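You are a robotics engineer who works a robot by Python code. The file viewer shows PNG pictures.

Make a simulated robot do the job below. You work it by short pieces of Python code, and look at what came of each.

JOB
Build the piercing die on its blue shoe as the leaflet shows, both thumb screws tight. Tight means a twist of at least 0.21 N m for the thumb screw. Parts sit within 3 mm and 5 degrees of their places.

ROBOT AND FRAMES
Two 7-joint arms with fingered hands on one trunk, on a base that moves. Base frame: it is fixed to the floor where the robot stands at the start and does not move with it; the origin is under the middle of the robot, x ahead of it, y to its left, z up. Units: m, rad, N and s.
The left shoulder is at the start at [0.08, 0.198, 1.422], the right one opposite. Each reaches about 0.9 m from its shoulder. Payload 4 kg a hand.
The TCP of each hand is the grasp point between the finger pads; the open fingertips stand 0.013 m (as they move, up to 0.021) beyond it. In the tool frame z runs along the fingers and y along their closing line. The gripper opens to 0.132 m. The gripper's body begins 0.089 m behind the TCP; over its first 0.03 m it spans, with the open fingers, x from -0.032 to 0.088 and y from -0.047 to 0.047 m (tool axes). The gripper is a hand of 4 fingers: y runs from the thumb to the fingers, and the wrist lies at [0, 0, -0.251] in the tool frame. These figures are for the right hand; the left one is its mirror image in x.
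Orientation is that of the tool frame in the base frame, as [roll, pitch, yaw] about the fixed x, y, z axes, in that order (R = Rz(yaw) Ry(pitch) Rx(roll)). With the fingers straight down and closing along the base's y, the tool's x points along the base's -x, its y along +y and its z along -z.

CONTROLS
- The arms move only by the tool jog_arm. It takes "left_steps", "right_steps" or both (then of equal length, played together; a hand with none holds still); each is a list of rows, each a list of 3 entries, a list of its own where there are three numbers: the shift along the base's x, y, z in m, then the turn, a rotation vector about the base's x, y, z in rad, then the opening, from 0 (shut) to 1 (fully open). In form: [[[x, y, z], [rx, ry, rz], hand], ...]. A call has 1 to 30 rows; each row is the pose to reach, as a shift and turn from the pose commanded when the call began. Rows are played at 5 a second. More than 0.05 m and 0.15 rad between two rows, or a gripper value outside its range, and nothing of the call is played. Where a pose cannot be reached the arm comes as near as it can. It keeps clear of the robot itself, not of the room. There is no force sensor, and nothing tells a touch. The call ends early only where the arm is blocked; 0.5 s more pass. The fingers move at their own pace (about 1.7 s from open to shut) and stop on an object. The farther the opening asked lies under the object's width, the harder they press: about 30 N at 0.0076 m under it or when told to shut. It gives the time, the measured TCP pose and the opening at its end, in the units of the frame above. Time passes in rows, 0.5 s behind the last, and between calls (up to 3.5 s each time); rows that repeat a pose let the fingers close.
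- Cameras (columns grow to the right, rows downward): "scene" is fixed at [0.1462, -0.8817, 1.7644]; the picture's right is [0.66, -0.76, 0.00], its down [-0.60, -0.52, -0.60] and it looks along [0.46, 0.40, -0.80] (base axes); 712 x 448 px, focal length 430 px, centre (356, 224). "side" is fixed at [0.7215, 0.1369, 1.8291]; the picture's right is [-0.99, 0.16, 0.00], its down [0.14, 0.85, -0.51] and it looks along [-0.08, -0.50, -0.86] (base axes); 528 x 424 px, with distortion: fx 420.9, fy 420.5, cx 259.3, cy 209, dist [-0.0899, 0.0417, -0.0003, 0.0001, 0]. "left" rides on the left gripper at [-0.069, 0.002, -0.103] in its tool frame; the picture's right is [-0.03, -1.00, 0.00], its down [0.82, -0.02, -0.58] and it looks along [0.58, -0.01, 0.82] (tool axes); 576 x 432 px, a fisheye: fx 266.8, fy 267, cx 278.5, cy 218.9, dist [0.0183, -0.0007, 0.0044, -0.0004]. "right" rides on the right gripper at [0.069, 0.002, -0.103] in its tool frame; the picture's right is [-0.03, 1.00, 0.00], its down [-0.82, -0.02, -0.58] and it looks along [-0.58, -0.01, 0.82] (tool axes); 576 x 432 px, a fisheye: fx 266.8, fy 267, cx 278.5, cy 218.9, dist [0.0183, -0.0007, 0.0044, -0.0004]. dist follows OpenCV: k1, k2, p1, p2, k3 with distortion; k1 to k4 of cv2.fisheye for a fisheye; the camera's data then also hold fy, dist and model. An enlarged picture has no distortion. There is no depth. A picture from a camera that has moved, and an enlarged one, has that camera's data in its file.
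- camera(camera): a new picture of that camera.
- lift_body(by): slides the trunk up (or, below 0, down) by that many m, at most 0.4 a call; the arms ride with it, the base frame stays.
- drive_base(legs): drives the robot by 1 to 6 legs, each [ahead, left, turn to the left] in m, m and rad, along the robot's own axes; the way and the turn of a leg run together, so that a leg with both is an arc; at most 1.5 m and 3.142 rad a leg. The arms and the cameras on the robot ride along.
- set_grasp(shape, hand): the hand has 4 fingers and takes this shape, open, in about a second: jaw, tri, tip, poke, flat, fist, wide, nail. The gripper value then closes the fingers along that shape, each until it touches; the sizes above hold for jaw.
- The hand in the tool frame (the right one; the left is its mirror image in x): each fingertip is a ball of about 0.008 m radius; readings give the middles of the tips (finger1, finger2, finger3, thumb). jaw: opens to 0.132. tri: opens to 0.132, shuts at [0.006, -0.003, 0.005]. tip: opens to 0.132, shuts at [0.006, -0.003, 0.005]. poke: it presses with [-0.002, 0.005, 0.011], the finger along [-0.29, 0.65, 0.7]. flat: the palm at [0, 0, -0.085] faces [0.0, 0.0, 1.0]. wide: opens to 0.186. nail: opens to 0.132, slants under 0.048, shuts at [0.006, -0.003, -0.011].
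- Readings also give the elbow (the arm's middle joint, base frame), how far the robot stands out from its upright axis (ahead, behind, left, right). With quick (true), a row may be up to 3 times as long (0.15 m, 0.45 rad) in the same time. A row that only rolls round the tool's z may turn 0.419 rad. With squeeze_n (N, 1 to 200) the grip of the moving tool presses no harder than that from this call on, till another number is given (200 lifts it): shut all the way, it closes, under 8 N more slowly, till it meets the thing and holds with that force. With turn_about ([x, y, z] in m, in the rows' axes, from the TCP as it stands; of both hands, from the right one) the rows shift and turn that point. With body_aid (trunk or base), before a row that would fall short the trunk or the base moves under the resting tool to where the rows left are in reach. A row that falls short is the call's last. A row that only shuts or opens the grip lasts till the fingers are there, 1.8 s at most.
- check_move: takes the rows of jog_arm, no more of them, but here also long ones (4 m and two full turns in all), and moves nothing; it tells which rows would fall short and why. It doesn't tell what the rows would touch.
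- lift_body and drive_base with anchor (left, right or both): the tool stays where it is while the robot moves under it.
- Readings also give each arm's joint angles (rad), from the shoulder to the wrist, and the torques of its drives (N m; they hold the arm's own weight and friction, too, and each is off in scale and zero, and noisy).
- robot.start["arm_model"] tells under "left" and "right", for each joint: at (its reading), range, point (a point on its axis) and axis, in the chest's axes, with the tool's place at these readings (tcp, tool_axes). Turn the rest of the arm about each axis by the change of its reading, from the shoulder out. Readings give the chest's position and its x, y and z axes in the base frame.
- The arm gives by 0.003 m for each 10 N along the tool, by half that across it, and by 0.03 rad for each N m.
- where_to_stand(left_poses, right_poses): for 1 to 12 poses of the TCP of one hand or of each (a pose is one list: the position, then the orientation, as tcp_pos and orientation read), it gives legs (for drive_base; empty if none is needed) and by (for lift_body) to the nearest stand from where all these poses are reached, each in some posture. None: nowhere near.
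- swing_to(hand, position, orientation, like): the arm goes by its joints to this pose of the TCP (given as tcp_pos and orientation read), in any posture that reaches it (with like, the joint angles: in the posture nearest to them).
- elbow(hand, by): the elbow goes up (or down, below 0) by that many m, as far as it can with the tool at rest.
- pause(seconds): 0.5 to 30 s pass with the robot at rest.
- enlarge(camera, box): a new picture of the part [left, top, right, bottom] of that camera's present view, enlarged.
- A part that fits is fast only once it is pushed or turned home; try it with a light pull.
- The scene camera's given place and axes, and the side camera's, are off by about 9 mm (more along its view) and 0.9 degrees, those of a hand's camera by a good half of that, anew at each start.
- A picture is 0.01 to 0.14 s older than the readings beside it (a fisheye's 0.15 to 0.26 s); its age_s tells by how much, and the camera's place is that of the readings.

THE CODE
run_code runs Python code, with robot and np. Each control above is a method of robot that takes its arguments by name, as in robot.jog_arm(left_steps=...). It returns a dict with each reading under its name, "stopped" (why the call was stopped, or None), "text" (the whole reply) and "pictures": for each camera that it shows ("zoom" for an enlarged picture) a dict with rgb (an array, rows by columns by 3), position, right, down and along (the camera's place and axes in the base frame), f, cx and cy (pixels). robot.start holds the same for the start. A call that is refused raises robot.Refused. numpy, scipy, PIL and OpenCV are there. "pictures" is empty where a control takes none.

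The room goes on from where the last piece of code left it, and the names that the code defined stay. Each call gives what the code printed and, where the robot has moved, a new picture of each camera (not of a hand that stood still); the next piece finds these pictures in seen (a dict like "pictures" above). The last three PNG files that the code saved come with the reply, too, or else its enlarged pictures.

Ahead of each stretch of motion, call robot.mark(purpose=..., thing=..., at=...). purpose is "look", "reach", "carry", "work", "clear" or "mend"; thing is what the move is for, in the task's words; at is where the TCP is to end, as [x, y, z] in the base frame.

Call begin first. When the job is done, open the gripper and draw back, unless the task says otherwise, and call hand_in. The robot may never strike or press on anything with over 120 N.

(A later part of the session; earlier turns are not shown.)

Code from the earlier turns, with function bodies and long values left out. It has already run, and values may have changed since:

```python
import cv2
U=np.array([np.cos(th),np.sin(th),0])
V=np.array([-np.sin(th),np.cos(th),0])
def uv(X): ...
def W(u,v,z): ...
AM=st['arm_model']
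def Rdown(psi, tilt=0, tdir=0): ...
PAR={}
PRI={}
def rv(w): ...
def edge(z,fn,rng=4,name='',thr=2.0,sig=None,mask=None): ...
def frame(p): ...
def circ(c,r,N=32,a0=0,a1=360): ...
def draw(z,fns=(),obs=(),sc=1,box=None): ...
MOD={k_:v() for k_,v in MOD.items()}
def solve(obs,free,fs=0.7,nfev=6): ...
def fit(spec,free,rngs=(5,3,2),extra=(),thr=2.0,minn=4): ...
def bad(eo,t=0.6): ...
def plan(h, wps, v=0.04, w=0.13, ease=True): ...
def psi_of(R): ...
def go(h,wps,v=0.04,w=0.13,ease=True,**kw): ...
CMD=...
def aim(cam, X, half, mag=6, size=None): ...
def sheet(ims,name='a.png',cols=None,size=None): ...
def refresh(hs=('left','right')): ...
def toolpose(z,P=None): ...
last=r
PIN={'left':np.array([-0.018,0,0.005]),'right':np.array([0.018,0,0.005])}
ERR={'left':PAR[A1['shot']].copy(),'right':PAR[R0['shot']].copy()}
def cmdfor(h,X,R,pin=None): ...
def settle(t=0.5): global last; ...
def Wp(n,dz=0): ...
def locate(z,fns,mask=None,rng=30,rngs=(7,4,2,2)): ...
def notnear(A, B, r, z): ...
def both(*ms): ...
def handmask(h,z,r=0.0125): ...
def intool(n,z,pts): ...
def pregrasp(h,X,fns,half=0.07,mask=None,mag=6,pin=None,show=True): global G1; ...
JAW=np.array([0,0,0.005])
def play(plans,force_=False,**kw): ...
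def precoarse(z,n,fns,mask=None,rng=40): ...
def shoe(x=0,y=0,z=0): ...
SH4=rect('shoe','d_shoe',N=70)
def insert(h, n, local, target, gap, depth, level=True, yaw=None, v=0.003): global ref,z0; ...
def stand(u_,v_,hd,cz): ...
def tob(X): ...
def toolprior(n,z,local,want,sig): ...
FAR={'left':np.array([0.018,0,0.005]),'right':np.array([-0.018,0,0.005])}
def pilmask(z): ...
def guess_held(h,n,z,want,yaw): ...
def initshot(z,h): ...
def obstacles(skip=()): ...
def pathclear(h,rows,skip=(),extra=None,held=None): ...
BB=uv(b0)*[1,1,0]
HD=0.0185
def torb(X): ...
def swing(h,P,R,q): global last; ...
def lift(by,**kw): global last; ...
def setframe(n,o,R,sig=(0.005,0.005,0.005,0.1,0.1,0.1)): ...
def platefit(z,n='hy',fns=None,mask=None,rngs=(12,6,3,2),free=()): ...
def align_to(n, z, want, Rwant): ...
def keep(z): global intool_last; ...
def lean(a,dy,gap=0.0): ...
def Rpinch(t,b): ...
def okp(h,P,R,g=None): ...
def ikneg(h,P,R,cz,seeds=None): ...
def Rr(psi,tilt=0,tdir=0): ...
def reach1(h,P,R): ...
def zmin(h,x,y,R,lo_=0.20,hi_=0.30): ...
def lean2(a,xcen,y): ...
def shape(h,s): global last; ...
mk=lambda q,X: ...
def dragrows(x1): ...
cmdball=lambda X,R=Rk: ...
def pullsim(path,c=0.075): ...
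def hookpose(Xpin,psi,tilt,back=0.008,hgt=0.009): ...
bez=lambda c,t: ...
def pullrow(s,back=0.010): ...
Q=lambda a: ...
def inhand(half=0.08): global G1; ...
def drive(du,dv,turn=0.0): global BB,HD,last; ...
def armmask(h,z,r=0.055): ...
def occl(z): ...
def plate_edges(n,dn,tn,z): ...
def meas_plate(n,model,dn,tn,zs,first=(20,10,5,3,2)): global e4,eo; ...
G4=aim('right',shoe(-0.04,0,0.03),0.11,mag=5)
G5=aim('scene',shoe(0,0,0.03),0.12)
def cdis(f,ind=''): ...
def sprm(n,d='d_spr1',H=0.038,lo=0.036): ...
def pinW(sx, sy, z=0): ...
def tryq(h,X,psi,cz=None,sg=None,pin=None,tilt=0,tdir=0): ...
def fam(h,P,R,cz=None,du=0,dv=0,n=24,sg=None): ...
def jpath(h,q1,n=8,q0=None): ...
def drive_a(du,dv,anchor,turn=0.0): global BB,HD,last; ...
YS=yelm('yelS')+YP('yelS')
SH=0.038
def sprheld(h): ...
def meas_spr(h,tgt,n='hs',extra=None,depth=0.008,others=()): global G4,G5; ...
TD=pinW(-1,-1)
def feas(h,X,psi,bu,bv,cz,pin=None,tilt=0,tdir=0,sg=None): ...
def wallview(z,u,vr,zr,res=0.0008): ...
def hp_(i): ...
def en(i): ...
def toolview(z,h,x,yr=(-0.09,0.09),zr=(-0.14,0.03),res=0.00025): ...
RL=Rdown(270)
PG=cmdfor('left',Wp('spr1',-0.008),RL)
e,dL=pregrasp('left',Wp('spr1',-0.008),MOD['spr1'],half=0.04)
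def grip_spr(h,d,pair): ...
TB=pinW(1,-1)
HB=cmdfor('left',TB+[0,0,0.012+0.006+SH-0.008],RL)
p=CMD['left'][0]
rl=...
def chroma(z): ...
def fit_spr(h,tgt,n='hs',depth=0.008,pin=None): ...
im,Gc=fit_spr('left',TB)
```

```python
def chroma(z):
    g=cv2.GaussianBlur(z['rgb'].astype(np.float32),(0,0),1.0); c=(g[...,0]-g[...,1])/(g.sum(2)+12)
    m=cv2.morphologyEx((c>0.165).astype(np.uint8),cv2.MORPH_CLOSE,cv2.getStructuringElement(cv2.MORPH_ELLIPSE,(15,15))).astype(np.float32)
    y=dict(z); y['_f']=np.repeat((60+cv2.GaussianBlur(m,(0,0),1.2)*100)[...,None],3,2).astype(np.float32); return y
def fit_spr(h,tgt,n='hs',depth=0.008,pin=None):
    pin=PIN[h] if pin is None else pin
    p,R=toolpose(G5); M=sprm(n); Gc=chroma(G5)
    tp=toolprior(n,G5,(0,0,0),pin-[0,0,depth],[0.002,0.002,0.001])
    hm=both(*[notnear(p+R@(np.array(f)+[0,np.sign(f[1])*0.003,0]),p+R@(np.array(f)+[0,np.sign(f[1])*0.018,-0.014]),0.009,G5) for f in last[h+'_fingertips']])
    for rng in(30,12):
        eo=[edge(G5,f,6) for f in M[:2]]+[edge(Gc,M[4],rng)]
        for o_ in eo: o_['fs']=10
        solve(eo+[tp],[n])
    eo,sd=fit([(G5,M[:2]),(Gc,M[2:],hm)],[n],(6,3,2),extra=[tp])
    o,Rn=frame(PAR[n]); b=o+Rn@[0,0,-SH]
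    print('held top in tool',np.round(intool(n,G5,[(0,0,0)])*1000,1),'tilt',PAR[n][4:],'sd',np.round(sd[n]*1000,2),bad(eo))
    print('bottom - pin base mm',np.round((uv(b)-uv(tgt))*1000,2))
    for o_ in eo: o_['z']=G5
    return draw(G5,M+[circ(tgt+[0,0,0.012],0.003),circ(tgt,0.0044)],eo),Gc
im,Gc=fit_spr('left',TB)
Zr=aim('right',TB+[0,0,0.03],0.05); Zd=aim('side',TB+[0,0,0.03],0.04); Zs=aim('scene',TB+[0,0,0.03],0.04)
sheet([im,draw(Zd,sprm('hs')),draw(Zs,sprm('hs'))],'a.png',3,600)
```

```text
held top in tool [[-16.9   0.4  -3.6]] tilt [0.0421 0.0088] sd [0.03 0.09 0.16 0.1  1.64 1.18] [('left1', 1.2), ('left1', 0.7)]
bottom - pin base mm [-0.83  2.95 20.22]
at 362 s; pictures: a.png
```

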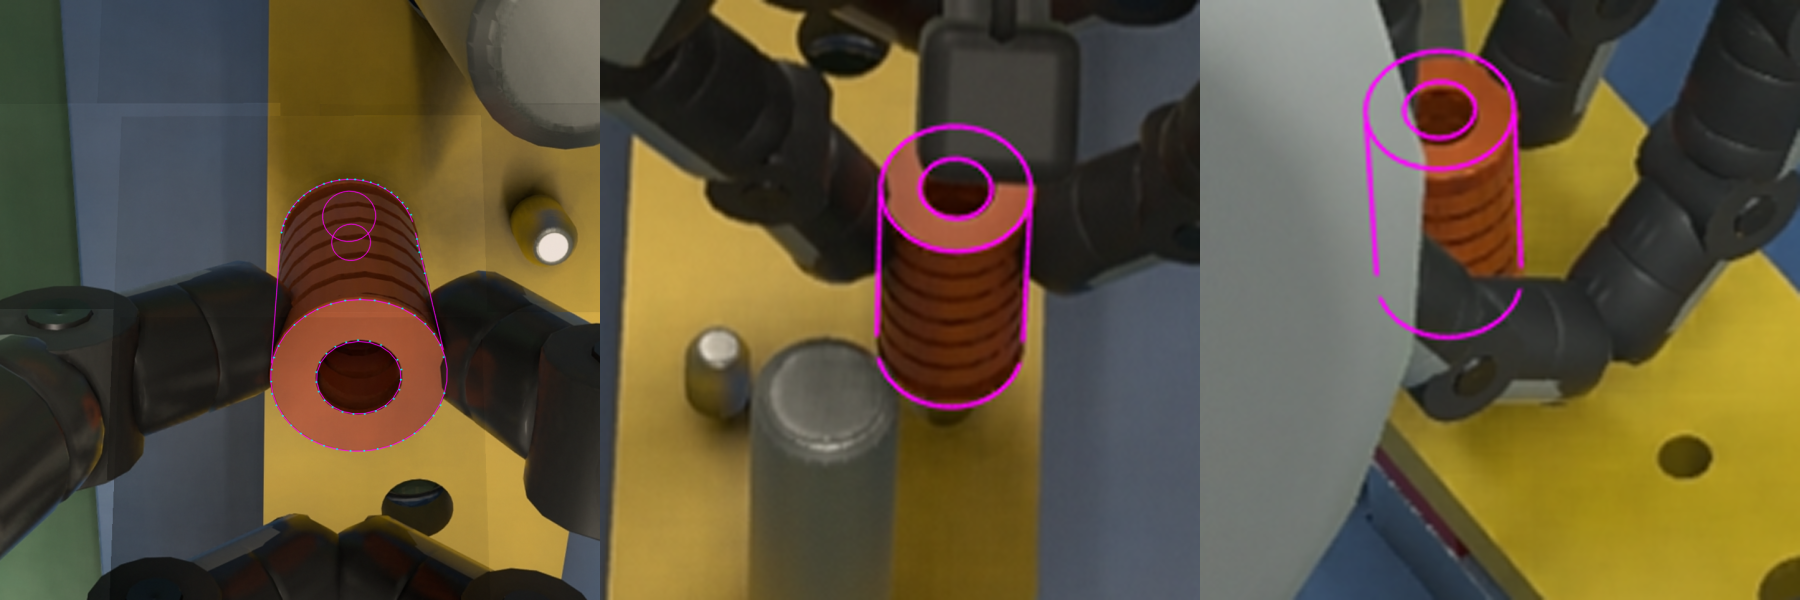

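```python
def meas_spr(h,tgt,n='hs',depth=0.008,others=(),pin=None):
    global G4,G5
    pin=PIN[h] if pin is None else pin
    settle(); refresh([h])
    G4=aim(h,shoe(0,0,0.035),0.125,mag=3); initshot(G4,h)
    p,R=toolpose(G4); top=p+R@(pin-[0,0,depth])
    ms=[handmask(h,G4),pilmask(G4),notnear(top,top-[0,0,0.03],0.013,G4)]+[notnear(o+[0,0,0.005],o+[0,0,0.034],0.0135,G4) for o in others]
    e=locate(G4,YS+SH4,both(*ms),rng=30); ERR[h]=PAR[G4['shot']].copy()
    G5=aim(h,top-[0,0,0.02],0.04)
    guess_held(h,n,G5,pin-[0,0,depth],0); PRI[n]=(PRI[n][0],np.array([0.004,0.004,0.004,1e-4,0.1,0.1]))
    precoarse(G5,n,sprm(n)[:2],rng=40)
    im,Gc=fit_spr(h,tgt,n,depth,pin)
    sheet([draw(G4,YS+SH4,e),im],'a.png',2,750)
robot.mark(purpose='carry',thing='orange spring',at=[float(x) for x in CMD['left'][0]-[0,0,0.0202]])
insert('left','hs',(0,0,-SH),TB,0.015,0.0003)
meas_spr('left',TB,others=[TD])
```

```text
left t 364.3 cmd [-0.0072  0.0347  0.9199] psi 270.0 read-cmd mm [-0.7  1.5  1.1] rot [ 0.004 -0.007  0.006] open 0.0091 chest z 1.4221
   q [-0.466, -0.906, 1.271, 1.318, 0.705, -2.03, -2.004] tau [2.88, 0.53, 8.21, 4.54, -0.28, 0.41, -0.06]
fk moved [  2.3  -2.1 -19. ] cmd dz -19.8 F [-3.3  0.8  8.2]
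locate ('left', 364.3) [ 1.4 -4.9  8.  -2.   2.5  1.2] sd [1.1 1.  0.6 0.1 0.4 0.1] n 96 med 0.59 coarse [-4  2]
held top in tool [[-17.1   0.6  -4.8]] tilt [0.0025 0.0003] sd [0.03 0.09 0.16 0.1  1.52 1.56] [('left1', 1.3)]
bottom - pin base mm [0.06 1.43 1.17]
at 365 s; pictures: scene, left, side, a.png
```

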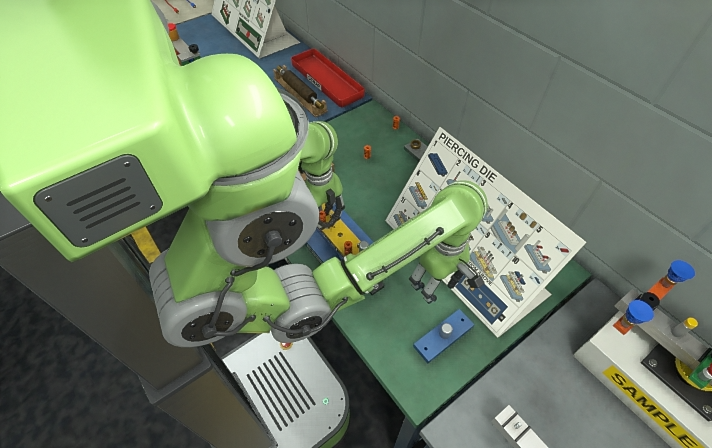

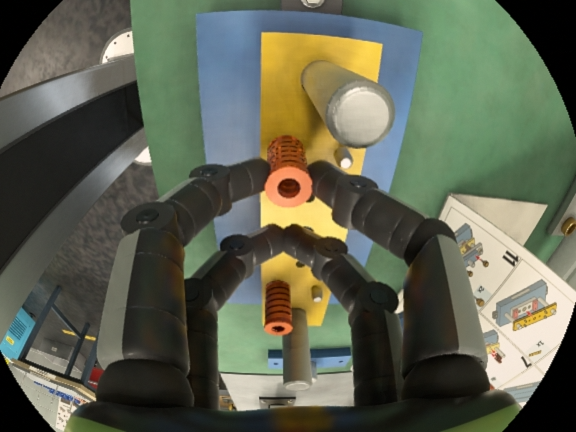

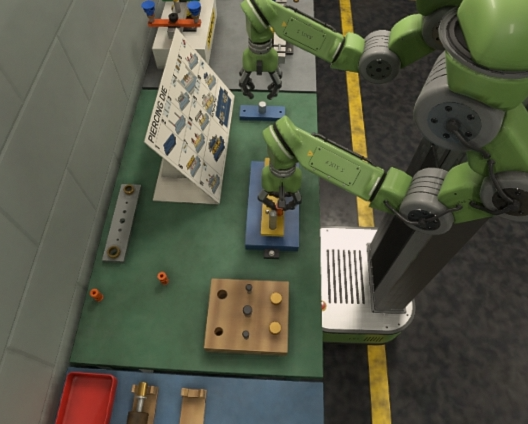

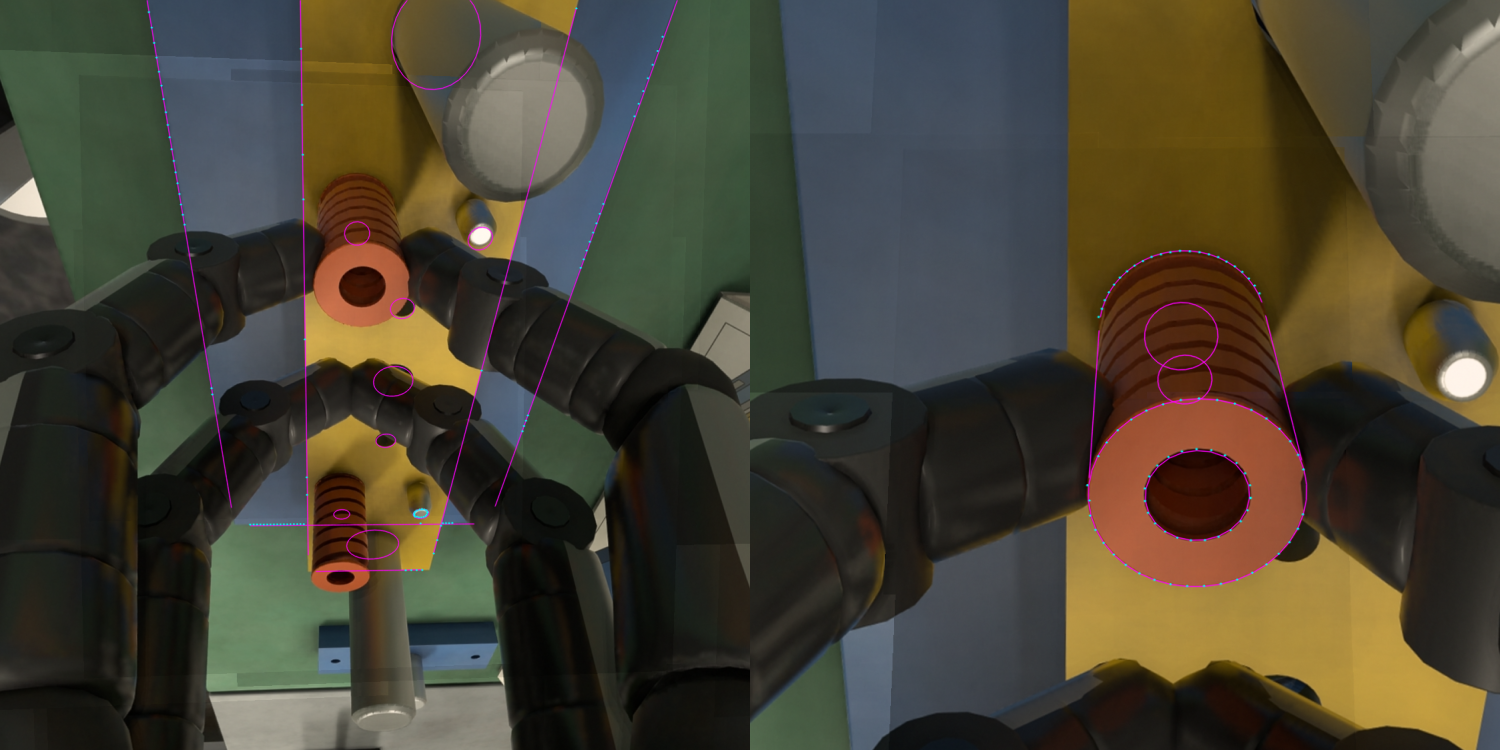

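```python
p,Rn,_=CMD['left']; RA=Rdown(325)
robot.mark(purpose='clear',thing='orange spring',at=[float(x) for x in p+[0,0,0.04]])
play({'left':[(p,Rn,0.034)]})
H2=cmdfor('left',Wp('spr2',0.018),RA)
robot.mark(purpose='reach',thing='orange spring',at=[float(x) for x in H2])
rl=plan('left',[(p+[0,0,0.03],None,None,0.015),(p+[0,0,0.045]+0.02*U-0.005*V,Rdown(270),None,0.025),(W(0.09,0.06,0.97),Rdown(280),None),(H2+[0,0,0.035]-0.03*U-0.02*V,RA,0.036),(H2,RA,0.036,0.02)],v=0.04)
pathclear('left',rl,skip=('spr1',))
play({'left':rl})
e,dL=pregrasp('left',Wp('spr2',-0.008),MOD['spr2'],half=0.045)
```

```text
left t 366.2 cmd [-0.0072  0.0347  0.9199] psi 270.0 read-cmd mm [-0.6  1.5 -0.4] rot [ 0.005 -0.005  0.005] open 0.0336 chest z 1.4219
   q [-0.464, -0.904, 1.267, 1.318, 0.703, -2.025, -2.009] tau [2.37, 0.96, 10.01, 5.88, -0.21, 0.1, -0.01]
{'spr2': (16, 14), 'pB': (17, 4)} rows 15
left t 369.8 cmd [0.2916 0.2188 0.8807] psi 325.0 read-cmd mm [ 0.3  2.8 -2.6] rot [ 0.002 -0.002  0.006] open 0.0352 chest z 1.4208
   q [0.093, 0.571, 0.469, 0.335, 0.49, -1.641, -1.791] tau [1.98, 14.09, 12.58, 5.75, -0.35, 0.05, 0.02]
locate ('left', 369.8) [ 2.9  0.3  8.  -0.5  1.1 -3.4] sd [1.3 1.5 3.  0.1 0.1 0.2] n 114 med 0.48 coarse [ 1 -9]
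target - pinch (tool) mm [-2.   0.2 21.5]
at 370 s; pictures: scene, left, side, a.png
```

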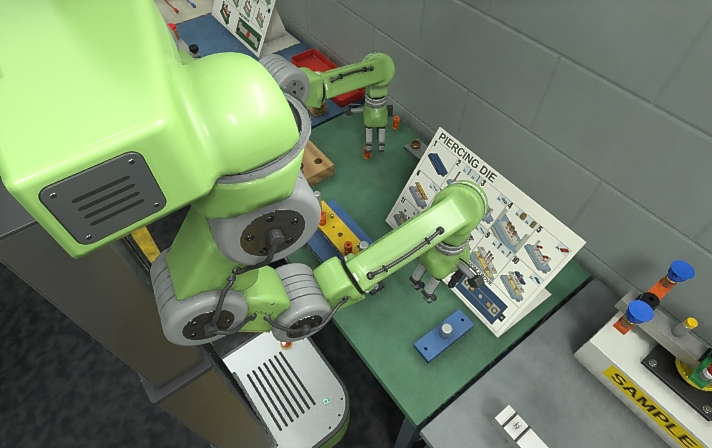

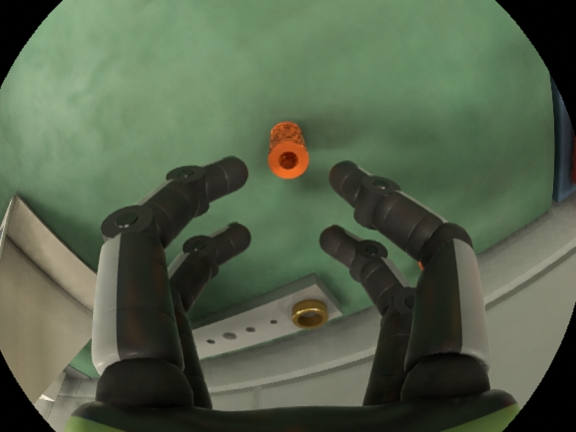

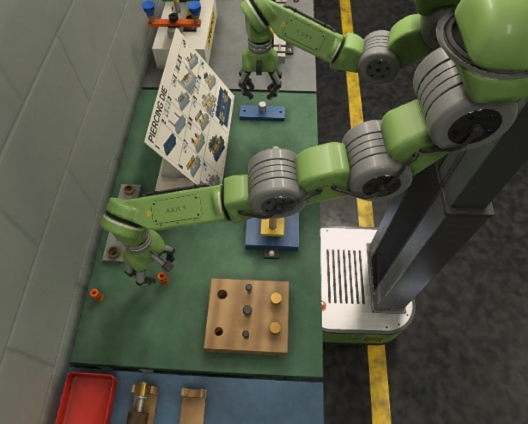

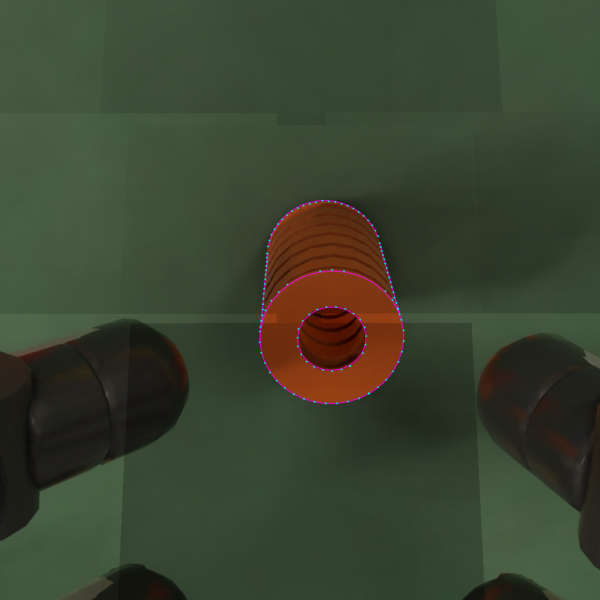

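```python
PG=cmdfor('left',Wp('spr2',-0.008),RA)
robot.mark(purpose='reach',thing='orange spring',at=[float(x) for x in PG])
go('left',[(PG,RA,0.036)],v=0.009)
e,dL=pregrasp('left',Wp('spr2',-0.008),MOD['spr2'],half=0.04,show=False)
TA=pinW(1,1)
def cylpts(c,r=0.0099,H=0.038):
    return tob(np.vstack([c+circ([0,0,z],r,24) for z in np.arange(0,H+0.001,0.004)]+[c+circ([0,0,H],r/2,12)]))
EX={'B':cylpts(TB),'D':cylpts(TD)}
HA=cmdfor('left',TA+[0,0,0.012+0.006+SH-0.008],RA); p=CMD['left'][0]
sv=CMD['left']; CMD['left']=(p,RA,0.02)
rl=plan('left',[(p+[0,0,0.03]-0.005*U,None,None,0.02),(W(0.2,0.15,0.935),None,None),(W(0.09,0.06,0.968),None,None),(HA+[0,0,0.02]+0.008*U,None,None,0.025),(HA,None,None,0.012),(HA-[0,0,0.018],None,None,0.012),(None,None,0.032)],v=0.035)
pathclear('left',rl,skip=('spr1','spr2'),extra=EX); CMD['left']=sv
```

```text
left t 371.5 cmd [0.2899 0.2199 0.8592] psi 325.0 read-cmd mm [-0.3  2.3 -0.3] rot [ 0.002 -0.002  0.006] open 0.0352 chest z 1.4208
   q [0.094, 0.616, 0.377, 0.323, 0.459, -1.564, -1.824] tau [2.16, 14.27, 11.77, 5.65, -0.36, 0.18, 0.01]
locate ('left', 371.5) [ 5.6  4.6  8.  -0.7  1.2 -2.7] sd [1.2 1.3 3.  0.1 0.1 0.1] n 115 med 0.50 coarse [ 1 -1]
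target - pinch (tool) mm [ 0.3 -0.1  0.8]
{'pB': (17, 14), 'B': (7, 14), 'D': (43, 15)} rows 16
at 372 s; pictures: scene, left, side, t.png
```

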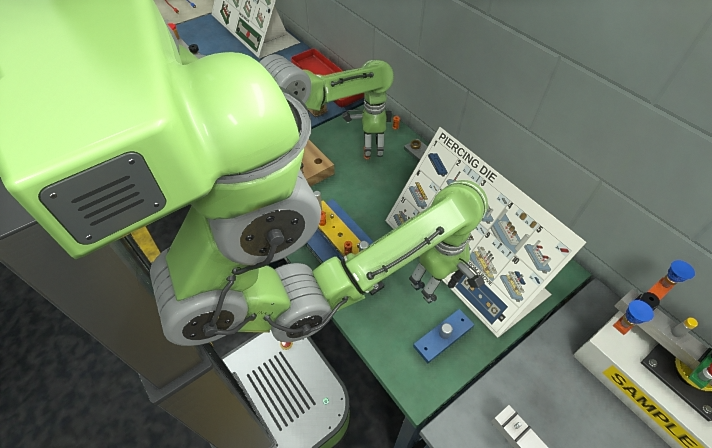

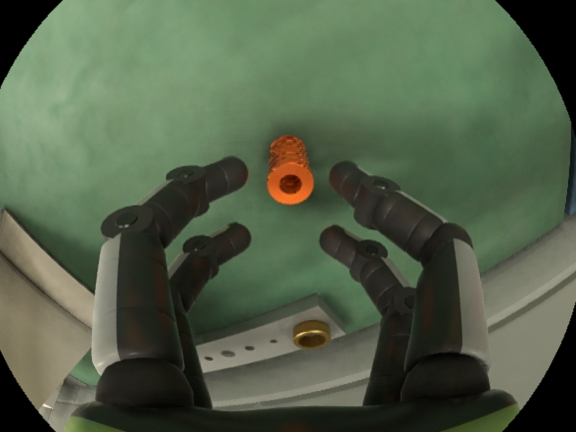

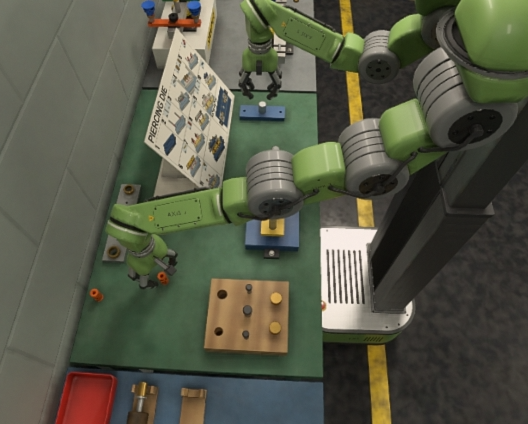

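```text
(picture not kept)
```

```python
grip_spr('left',dL*0,PIN['left'])
p=CMD['left'][0]
rl=plan('left',[(p+[0,0,0.03]-0.005*U,None,None,0.02),(W(0.2,0.15,0.935),None,None),(W(0.09,0.06,0.968),None,None),(HA+[0,0,0.02]+0.008*U,None,None,0.025),(HA,None,None,0.012)],v=0.035)
pathclear('left',rl,held=sprheld('left'),skip=('spr1','spr2'),extra=EX)
robot.mark(purpose='carry',thing='orange spring',at=[float(x) for x in HA])
play({'left':rl})
meas_spr('left',TA,others=[TD,TB])
```

```text
left t 373.9 cmd [0.2899 0.2199 0.8592] psi 325.0 read-cmd mm [-0.4  2.1 -0.7] rot [ 0.002 -0.002  0.006] open 0.011 chest z 1.4208
   q [0.094, 0.618, 0.375, 0.323, 0.459, -1.562, -1.824] tau [2.42, 14.35, 12.43, 5.52, -0.21, 0.09, 0.03]
pair width 0.0341 [[-0.0178, 0.017, 0.0056], [0.0174, 0.0076, 0.0058], [0.0175, -0.0062, 0.0065], [-0.0176, -0.0171, 0.0054]]
{'pB': (15, 13), 'B': (11, 13)} rows 14
left t 377.1 cmd [0.0363 0.0416 0.9416] psi 325.0 read-cmd mm [-1.4 -0.9 -1.5] rot [ 0.003 -0.003  0.006] open 0.0087 chest z 1.4179
   q [-0.415, -0.813, 1.442, 1.077, 0.716, -2.105, -1.056] tau [2.73, 2.69, 11.57, 5.91, -0.18, 0.05, -0.03]
locate ('left', 377.1) [-0.   1.2  8.  -1.9 -0.4 -0.1] sd [1.1 1.  0.7 0.1 0.1 0.2] n 141 med 0.23 coarse [11 -7]
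held top in tool [[-16.7   0.1  -2.4]] tilt [0.0015 0.0263] sd [0.09 0.05 0.2  0.1  1.18 1.5 ] [('left0', 1.0), ('left0', 0.7)]
bottom - pin base mm [-0.77 -2.58 19.94]
at 378 s; pictures: scene, left, side, a.png
```

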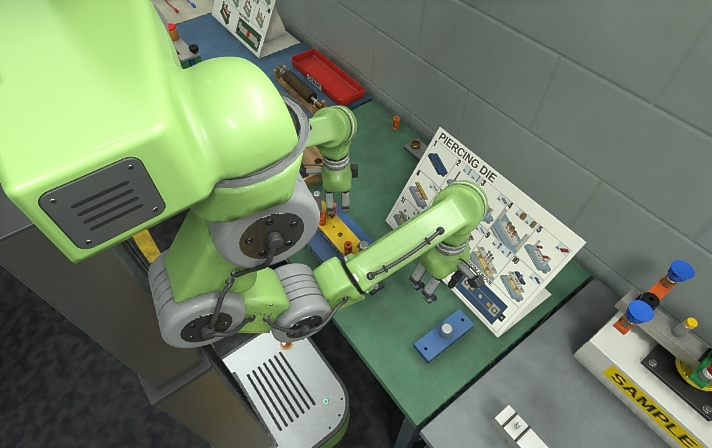

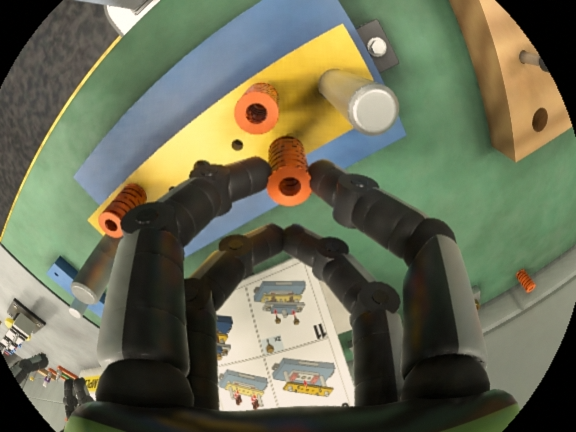

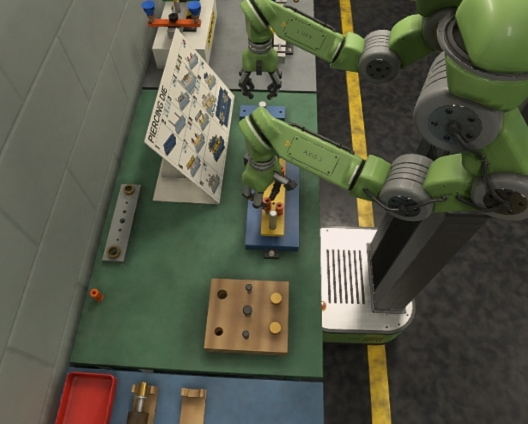

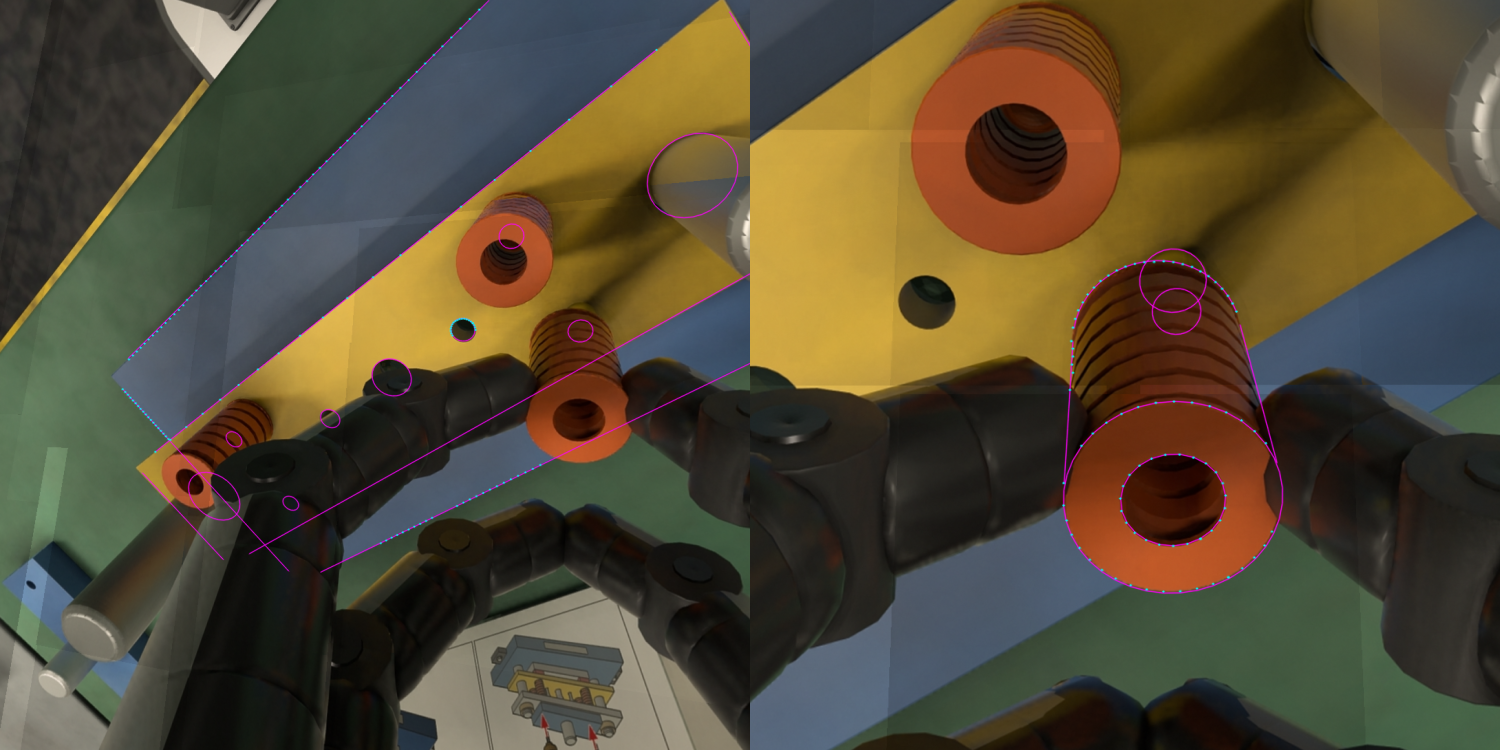

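```python
robot.mark(purpose='carry',thing='orange spring',at=[float(x) for x in CMD['left'][0]-[0,0,0.02]])
insert('left','hs',(0,0,-SH),TA,0.015,0.0003)
meas_spr('left',TA,others=[TD,TB])
```

```text
left t 379.9 cmd [0.0361 0.0442 0.9217] psi 325.0 read-cmd mm [-1.1  0.3  2.4] rot [ 0.003 -0.006  0.006] open 0.0097 chest z 1.4177
   q [-0.412, -0.819, 1.377, 1.11, 0.656, -2.014, -1.112] tau [2.45, 1.92, 9.52, 4.89, -0.22, 0.25, -0.04]
fk moved [ -1.   4. -19.] cmd dz -19.9 F [-2.5  0.6  6.2]
locate ('left', 379.9) [-1.6 -4.2  8.3 -2.2  1.1  1.5] sd [1.1 1.  0.7 0.1 0.2 0.2] n 102 med 0.20 coarse [2 0]
held top in tool [[-16.3   0.3  -3.2]] tilt [-0.0017 -0.0053] sd [0.09 0.05 0.17 0.1  1.26 1.44] [('left1', 0.9), ('left0', 1.1)]
bottom - pin base mm [-0.29  0.88  1.98]
at 380 s; pictures: scene, left, side, a.png
```

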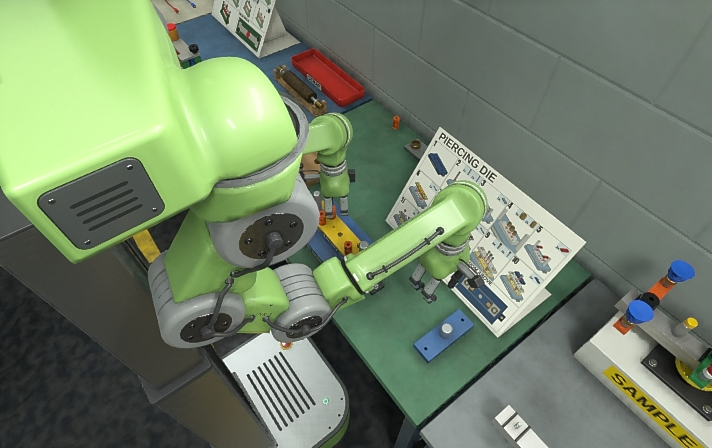

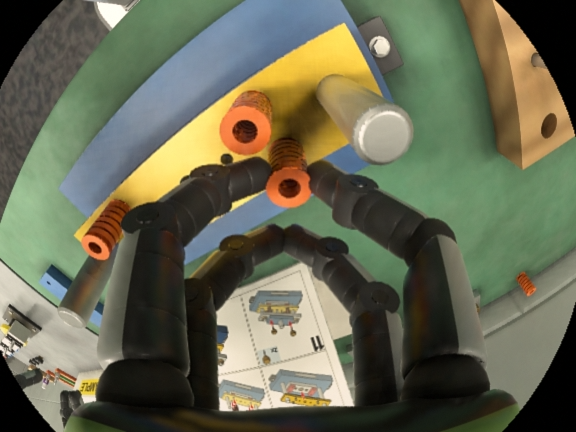

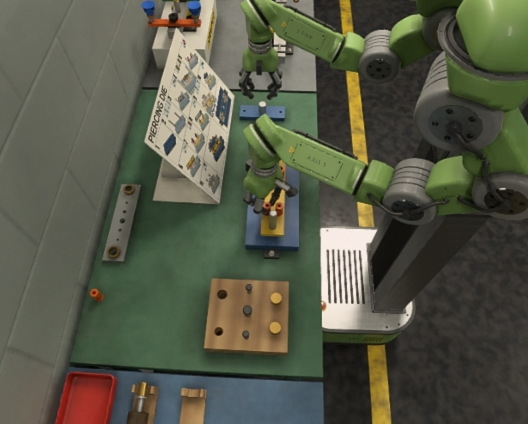

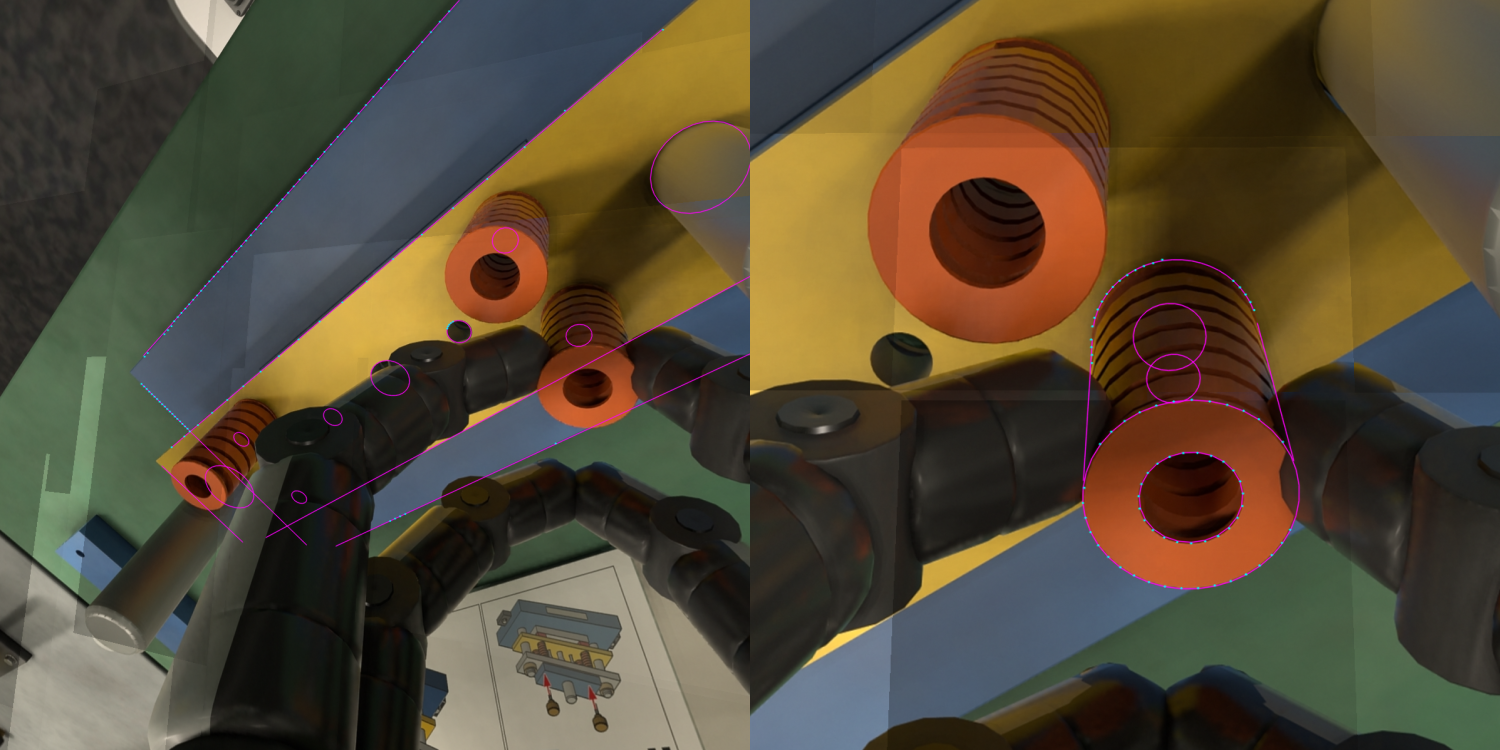

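```python
TC=pinW(-1,1)
for bu,bv in((-0.24,0.03),(-0.235,0.06)):
  print('stand',bu,bv)
  for cz in(1.39,1.37,1.35):
    print(' cz',cz)
    for nm,X,psi,pin in[('spr3',Wp('spr3',-0.008),360,FAR['left']),('C',pinW(-1,1,0.09),220,FAR['left']),('C',pinW(-1,1,0.03),220,FAR['left']),('gry',W(0.388,0.068,0.829),450,JAW),('gryP',shoe(0,0,0.13),270,JAW)]:
        print('   ',nm,psi,feas('left',X,psi,bu,bv,cz,pin))
cdis(obstacles)
```

```text
stand -0.24 0.03
 cz 1.39
    spr3 360 None
    C 220 m0.31 q[-0.97 -0.59  1.35  1.18  1.01 -2.53 -2.05] j2[-0.73..-0.45]
    C 220 m0.54 q[-0.97 -0.52  1.12  1.23  0.85 -2.32 -2.21] j2[-0.73..-0.02]
    gry 450 None
    gryP 270 m0.25 q[-0.96 -0.8   1.34  1.44  1.07 -2.61 -1.12] j2[-1.01..-0.66]
 cz 1.37
    spr3 360 m0.40 q[ 0.08  0.96 -0.05  0.46  0.49 -1.64 -1.17] j2[0.96..1.32]
    C 220 m0.22 q[-0.97 -0.59  1.39  1.19  1.1  -2.64 -1.96] j2[-0.73..-0.52]
    C 220 m0.44 q[-0.97 -0.52  1.15  1.26  0.93 -2.42 -2.14] j2[-0.73..-0.23]
    gry 450 m0.38 q[-0.3   0.96 -0.08  0.42  0.46 -1.56  0.75] j2[0.96..1.25]
    gryP 270 m0.18 q[-0.96 -0.87  1.48  1.38  1.09 -2.63 -1.11] j2[-0.94..-0.80]
 cz 1.35
    spr3 360 m0.45 q[ 0.08  0.89 -0.    0.59  0.56 -1.79 -1.11] j2[0.89..1.46]
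    C 220 m0.10 q[-0.97 -0.59  1.44  1.18  1.21 -2.76 -1.86] j2[-0.66..-0.59]
    C 220 m0.35 q[-0.97 -0.59  1.31  1.17  0.93 -2.43 -2.13] j2[-0.73..-0.38]
    gry 450 m0.39 q[-0.3   0.82  0.15  0.42  0.51 -1.68  0.79] j2[0.82..1.39]
    gryP 270 m0.09 q[-0.96 -0.87  1.52  1.38  1.21 -2.77 -0.98] j2[-0.94..-0.87]
stand -0.235 0.06
 cz 1.39
    spr3 360 m0.23 q[ 0.03  1.04 -0.22  0.51  0.47 -1.58 -1.15] j2[1.04..1.25]
    C 220 m0.28 q[-1.03 -0.45  1.24  1.17  1.05 -2.58 -1.96] j2[-0.59..-0.31]
    C 220 m0.51 q[-1.03 -0.45  1.15  1.11  0.83 -2.28 -2.18] j2[-0.59..0.33]
    gry 450 None
    gryP 270 m0.29 q[-1.03 -0.73  1.37  1.32  1.04 -2.57 -1.09] j2[-0.87..-0.59]
 cz 1.37
    spr3 360 m0.40 q[ 0.03  0.89 -0.05  0.6   0.53 -1.74 -1.08] j2[0.89..1.39]
    C 220 m0.23 q[-1.03 -0.52  1.43  1.04  1.03 -2.56 -1.97] j2[-0.59..-0.38]
    C 220 m0.49 q[-1.03 -0.45  1.17  1.14  0.89 -2.38 -2.11] j2[-0.59..-0.09]
    gry 450 None
    gryP 270 m0.16 q[-1.03 -0.73  1.41  1.33  1.15 -2.7  -0.98] j2[-0.87..-0.66]
 cz 1.35
    spr3 360 m0.50 q[ 0.03  0.82  0.05  0.65  0.58 -1.85 -1.03] j2[0.82..1.04]
    C 220 m0.18 q[-1.03 -0.52  1.48  1.03  1.11 -2.66 -1.89] j2[-0.59..-0.45]
    C 220 m0.39 q[-1.03 -0.45  1.2   1.16  0.97 -2.48 -2.04] j2[-0.59..-0.23]
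    gry 450 m0.40 q[-0.35  0.89  0.05  0.44  0.5  -1.66  0.84] j2[0.89..1.32]
    gryP 270 m0.09 q[-1.03 -0.8   1.57  1.25  1.15 -2.7  -0.98] j2[-0.80..-0.73]
obstacles('skip',) 'leaf' OBS .data m1 =>O; ('spr1', 'spr2', 'spr3') get_iter for_iter:to L2 =>n; cyl_pts PAR n [] 0.01 0.821 0.859 (4) O, n []=; jump_backward end_for ; cyl_pts uv shoe HP unary_negative (1) (1) 0.0115 0.85 0.958 (4) O 'pA' []=; cyl_pts uv shoe HP (1) (1) 0.0095 0.85 0.958 (4) O 'pB' []=; boxpts -0.042 0.148 0.23 0.4 0.85 0.861 0.01 (7) O 'wood' []=; np .vstack ('pun0', 'pun1', 'pun2') get_iter n swap l0 swap get_iter for_iter:to L4 =>n; cyl_pts PAR n [] 0.011 0.86 0.894 (4) list_append jump_backward end_for ; swap =>n; (1) O 'pun' []=; boxpts 0.477 0.478 -0.1 0.5 0.82 1.2 0.01 (7) O 'wall' []=; O .items (0) get_iter k v swap m0 swap get_iter for_iter:to L7 unpack_sequence =>k, v; k, skip contains_op if_true jump_backward k cKDTree v (1) map_add jump_backward end_for ; swap =>v; =>k; ret ; swap ; swap =>n; reraise swap ; swap =>v; =>k; reraise
at 380 s; pictures: none, as the robot has not moved
```

```python
def feas2(h,X,psi,bu,bv,hd,cz,pin=None,tilt=0,tdir=0,sg=None):
    R=Rdown(psi,tilt,tdir); P=cmdfor(h,X,R,pin); c,Rc0=stand(bu,bv,hd,cz)
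    S=ikall2(h,P,R,c,Rc0,n=24)
    if len(S)==0: return None
    S=S[np.sign(S[:,5])==(np.sign(last[h+'_joint angles'][5]) if sg is None else sg)]
    if len(S)==0: return None
    lo,hi=np.array(AM[h]['range']).T; mg=np.minimum(S-lo,hi-S).min(1); i=mg.argmax()
    return 'm%.2f q%s j2[%.2f..%.2f]'%(mg[i],np.round(S[i],2),S[:,1].min(),S[:,1].max())
for bu,bv,hd in((-0.285,0.05,-15),(-0.29,0.06,-15)):
  print('stand',bu,bv,hd)
  for cz in(1.42,1.34,1.32):
    print(' cz',cz)
    for nm,X,psi,pin in[('spr3',Wp('spr3',-0.008),360,FAR['left']),('C',pinW(-1,1,0.09),220,FAR['left']),('C',pinW(-1,1,0.03),220,FAR['left']),('gry',W(0.388,0.068,0.829),450,JAW),('gryP',shoe(0,0,0.13),270,JAW)]:
        print('   ',nm,psi,feas2('left',X,psi,bu,bv,hd,cz,pin))
Zb=aim('side',W(-0.2,0.0,0.3),0.55,mag=2); Zc=aim('scene',W(-0.15,-0.25,0.3),0.5,mag=2)
def foot(bu,bv,hd,z=0.25,a=0.27,b=0.27):
    o,R=stand(bu,bv,hd,z); return o+np.array([[a,b,0],[a,-b,0],[-a,-b,0],[-a,b,0],[a,b,0]])@R.T
sheet([draw(z,[foot(BB[0],BB[1],np.degrees(HD)),foot(-0.285,0.05,-15)]) for z in(Zb,Zc)],'a.png',2,750)
```

```text
stand -0.285 0.05 -15
 cz 1.42
    spr3 360 None
    C 220 m0.42 q[-0.69 -0.59  1.22  1.27  0.94 -2.44 -2.12] j2[-0.80..-0.31]
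    C 220 m0.64 q[-0.69 -0.52  1.02  1.27  0.79 -2.22 -2.28] j2[-0.73..0.19]
    gry 450 None
    gryP 270 m0.35 q[-0.68 -0.8   1.22  1.49  0.97 -2.48 -1.23] j2[-1.01..-0.59]
 cz 1.34
    spr3 360 m0.53 q[ 0.37  0.82  0.07  0.65  0.6  -1.88 -1.08] j2[0.82..1.04]
    C 220 m0.07 q[-0.69 -0.66  1.51  1.19  1.23 -2.79 -1.83] j2[-0.73..-0.66]
    C 220 m0.31 q[-0.69 -0.59  1.25  1.29  1.02 -2.55 -2.04] j2[-0.80..-0.45]
    gry 450 m0.58 q[-0.01  0.75  0.12  0.63  0.57 -1.83  0.85] j2[0.75..0.96]
    gryP 270 m0.05 q[-0.68 -0.94  1.58  1.41  1.25 -2.81 -0.96] j2[-0.94..-0.94]
 cz 1.32
    spr3 360 m0.56 q[ 0.37  0.75  0.24  0.59  0.63 -1.94 -1.05] j2[0.75..1.04]
    C 220 None
    C 220 m0.24 q[-0.69 -0.66  1.42  1.19  1.03 -2.55 -2.04] j2[-0.73..-0.52]
    gry 450 m0.55 q[-0.01  0.68  0.29  0.58  0.6  -1.89  0.88] j2[0.68..0.96]
    gryP 270 None
stand -0.29 0.06 -15
 cz 1.42
    spr3 360 None
    C 220 m0.39 q[-0.69 -0.52  1.17  1.26  0.96 -2.47 -2.1 ] j2[-0.73..-0.31]
    C 220 m0.62 q[-0.69 -0.45  0.96  1.28  0.8  -2.24 -2.25] j2[-0.73..0.26]
    gry 450 None
    gryP 270 m0.35 q[-0.68 -0.8   1.29  1.4   0.93 -2.43 -1.26] j2[-1.01..-0.52]
 cz 1.34
    spr3 360 m0.47 q[ 0.35  0.82  0.17  0.51  0.57 -1.81 -1.1 ] j2[0.82..1.11]
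    C 220 m0.06 q[-0.69 -0.66  1.6   1.06  1.11 -2.66 -1.94] j2[-0.66..-0.59]
    C 220 m0.32 q[-0.69 -0.59  1.33  1.17  0.96 -2.47 -2.09] j2[-0.73..-0.38]
    gry 450 m0.52 q[-0.03  0.82  0.07  0.58  0.55 -1.78  0.84] j2[0.82..1.04]
    gryP 270 m0.01 q[-0.68 -0.94  1.65  1.31  1.15 -2.7  -1.04] j2[-0.94..-0.87]
 cz 1.32
    spr3 360 m0.56 q[ 0.35  0.82  0.1   0.67  0.63 -1.95 -1.03] j2[0.82..1.04]
    C 220 m0.00 q[-0.69 -0.66  1.65  1.04  1.21 -2.77 -1.85] j2[-0.66..-0.66]
    C 220 m0.28 q[-0.69 -0.59  1.37  1.18  1.05 -2.58 -2.01] j2[-0.73..-0.45]
    gry 450 m0.53 q[-0.03  0.75  0.21  0.56  0.59 -1.85  0.88] j2[0.75..1.04]
    gryP 270 None
at 380 s; pictures: a.png
```

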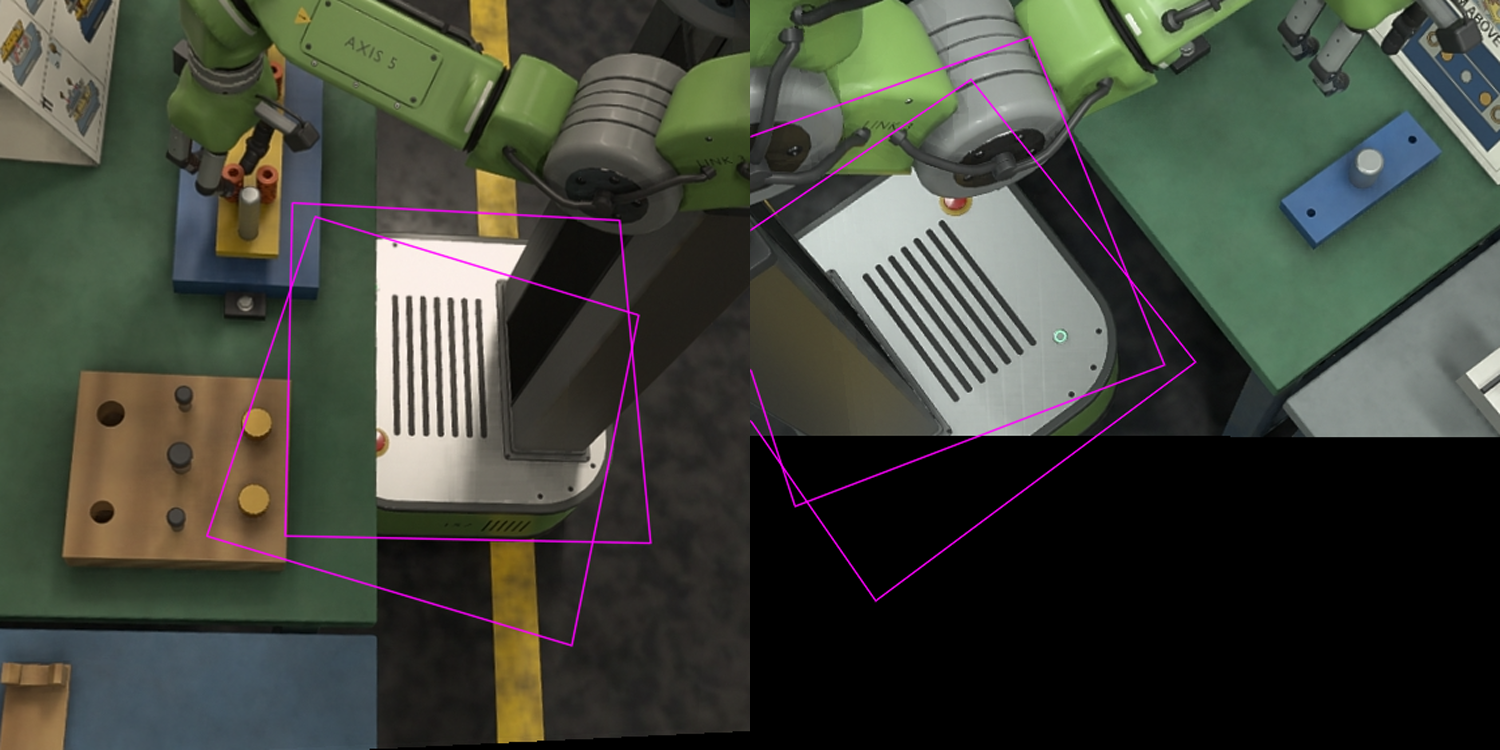

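```python
S2=(-0.285,0.05,np.radians(-15))
def predrive(X,R,S):
    Q=rv([0,0,S[2]-HD]); b1=W(S[0],S[1],0); b0=W(BB[0],BB[1],0)
    return b0+Q.T@(X-b1),Q.T@R
p,Rn,_=CMD['left']
robot.mark(purpose='clear',thing='orange spring',at=[float(x) for x in p+[0,0,0.04]])
play({'left':[(p,Rn,0.032)]})
R3=Rdown(360); H3=cmdfor('left',Wp('spr3',0.018),R3,FAR['left'])
Pd,Rd=predrive(W(0.35,0.27,0.99),R3,S2); print(uv(Pd),psi_of(Rd))
robot.mark(purpose='reach',thing='orange spring by the wall',at=[float(x) for x in H3])
rl=plan('left',[(p+[0,0,0.03],None,None,0.015),(p+[0,0,0.055]+0.02*U,Rdown(325),None,0.025),(W(0.12,0.16,0.99),Rdown(345),0.036),(Pd,Rd,0.036)],v=0.045)
pathclear('left',rl,skip=('spr1','spr2'),extra=EX)
play({'left':rl})
drive(S2[0]-BB[0],S2[1]-BB[1],S2[2]-HD); print(BB,np.degrees(HD))
```

```text
left t 381.7 cmd [0.0361 0.0442 0.9217] psi 325.0 read-cmd mm [-1.1  1.5  0.1] rot [ 0.003 -0.006  0.006] open 0.0327 chest z 1.4183
   q [-0.41, -0.819, 1.372, 1.112, 0.653, -2.007, -1.115] tau [2.29, 2.15, 11.02, 6.0, -0.28, 0.09, -0.02]
[0.2201 0.3478 0.99  ] 15.827133057085756
{'pB': (16, 0), 'B': (6, 0), 'D': (46, 0)} rows 12
left t 385.3 cmd [0.2201 0.3478 0.99  ] psi 15.8 read-cmd mm [ 1.3  0.4 -1.8] rot [ 0.002 -0.001  0.007] open 0.0354 chest z 1.4182
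   q [0.358, 0.18, 1.084, 0.443, 0.719, -2.105, -0.937] tau [2.21, 12.06, 12.96, 5.85, -0.27, 0.1, -0.01]
asked 0.045806731944747436 0.0870216976925152 moved [0.0576 0.0802 0.    ] turn -0.2731 None
left t 387.8 cmd [0.3618 0.265  0.99  ] psi 0.2 read-cmd mm [ 0.8 -0.7 -2.7] rot [-0.     0.002  0.01 ] open 0.0354 chest z 1.4166
   q [0.358, 0.182, 1.082, 0.442, 0.719, -2.105, -0.939] tau [2.63, 11.58, 13.27, 6.11, -0.16, -0.01, 0.06]
right t 387.8 cmd [ 0.0357 -0.303   0.985 ] psi 254.4 read-cmd mm [-2.1 -0.1 -0.9] rot [-0.003  0.006 -0.002] open 0.035 chest z 1.4166
   q [0.19, -0.674, 1.21, 1.403, 2.14, 2.52, -1.175] tau [-0.69, 6.14, 13.29, 4.5, 0.01, 0.18, 0.1]
[-0.2737  0.0405  0.    ] -14.823666686056486
at 388 s; pictures: scene, right, left, side
```

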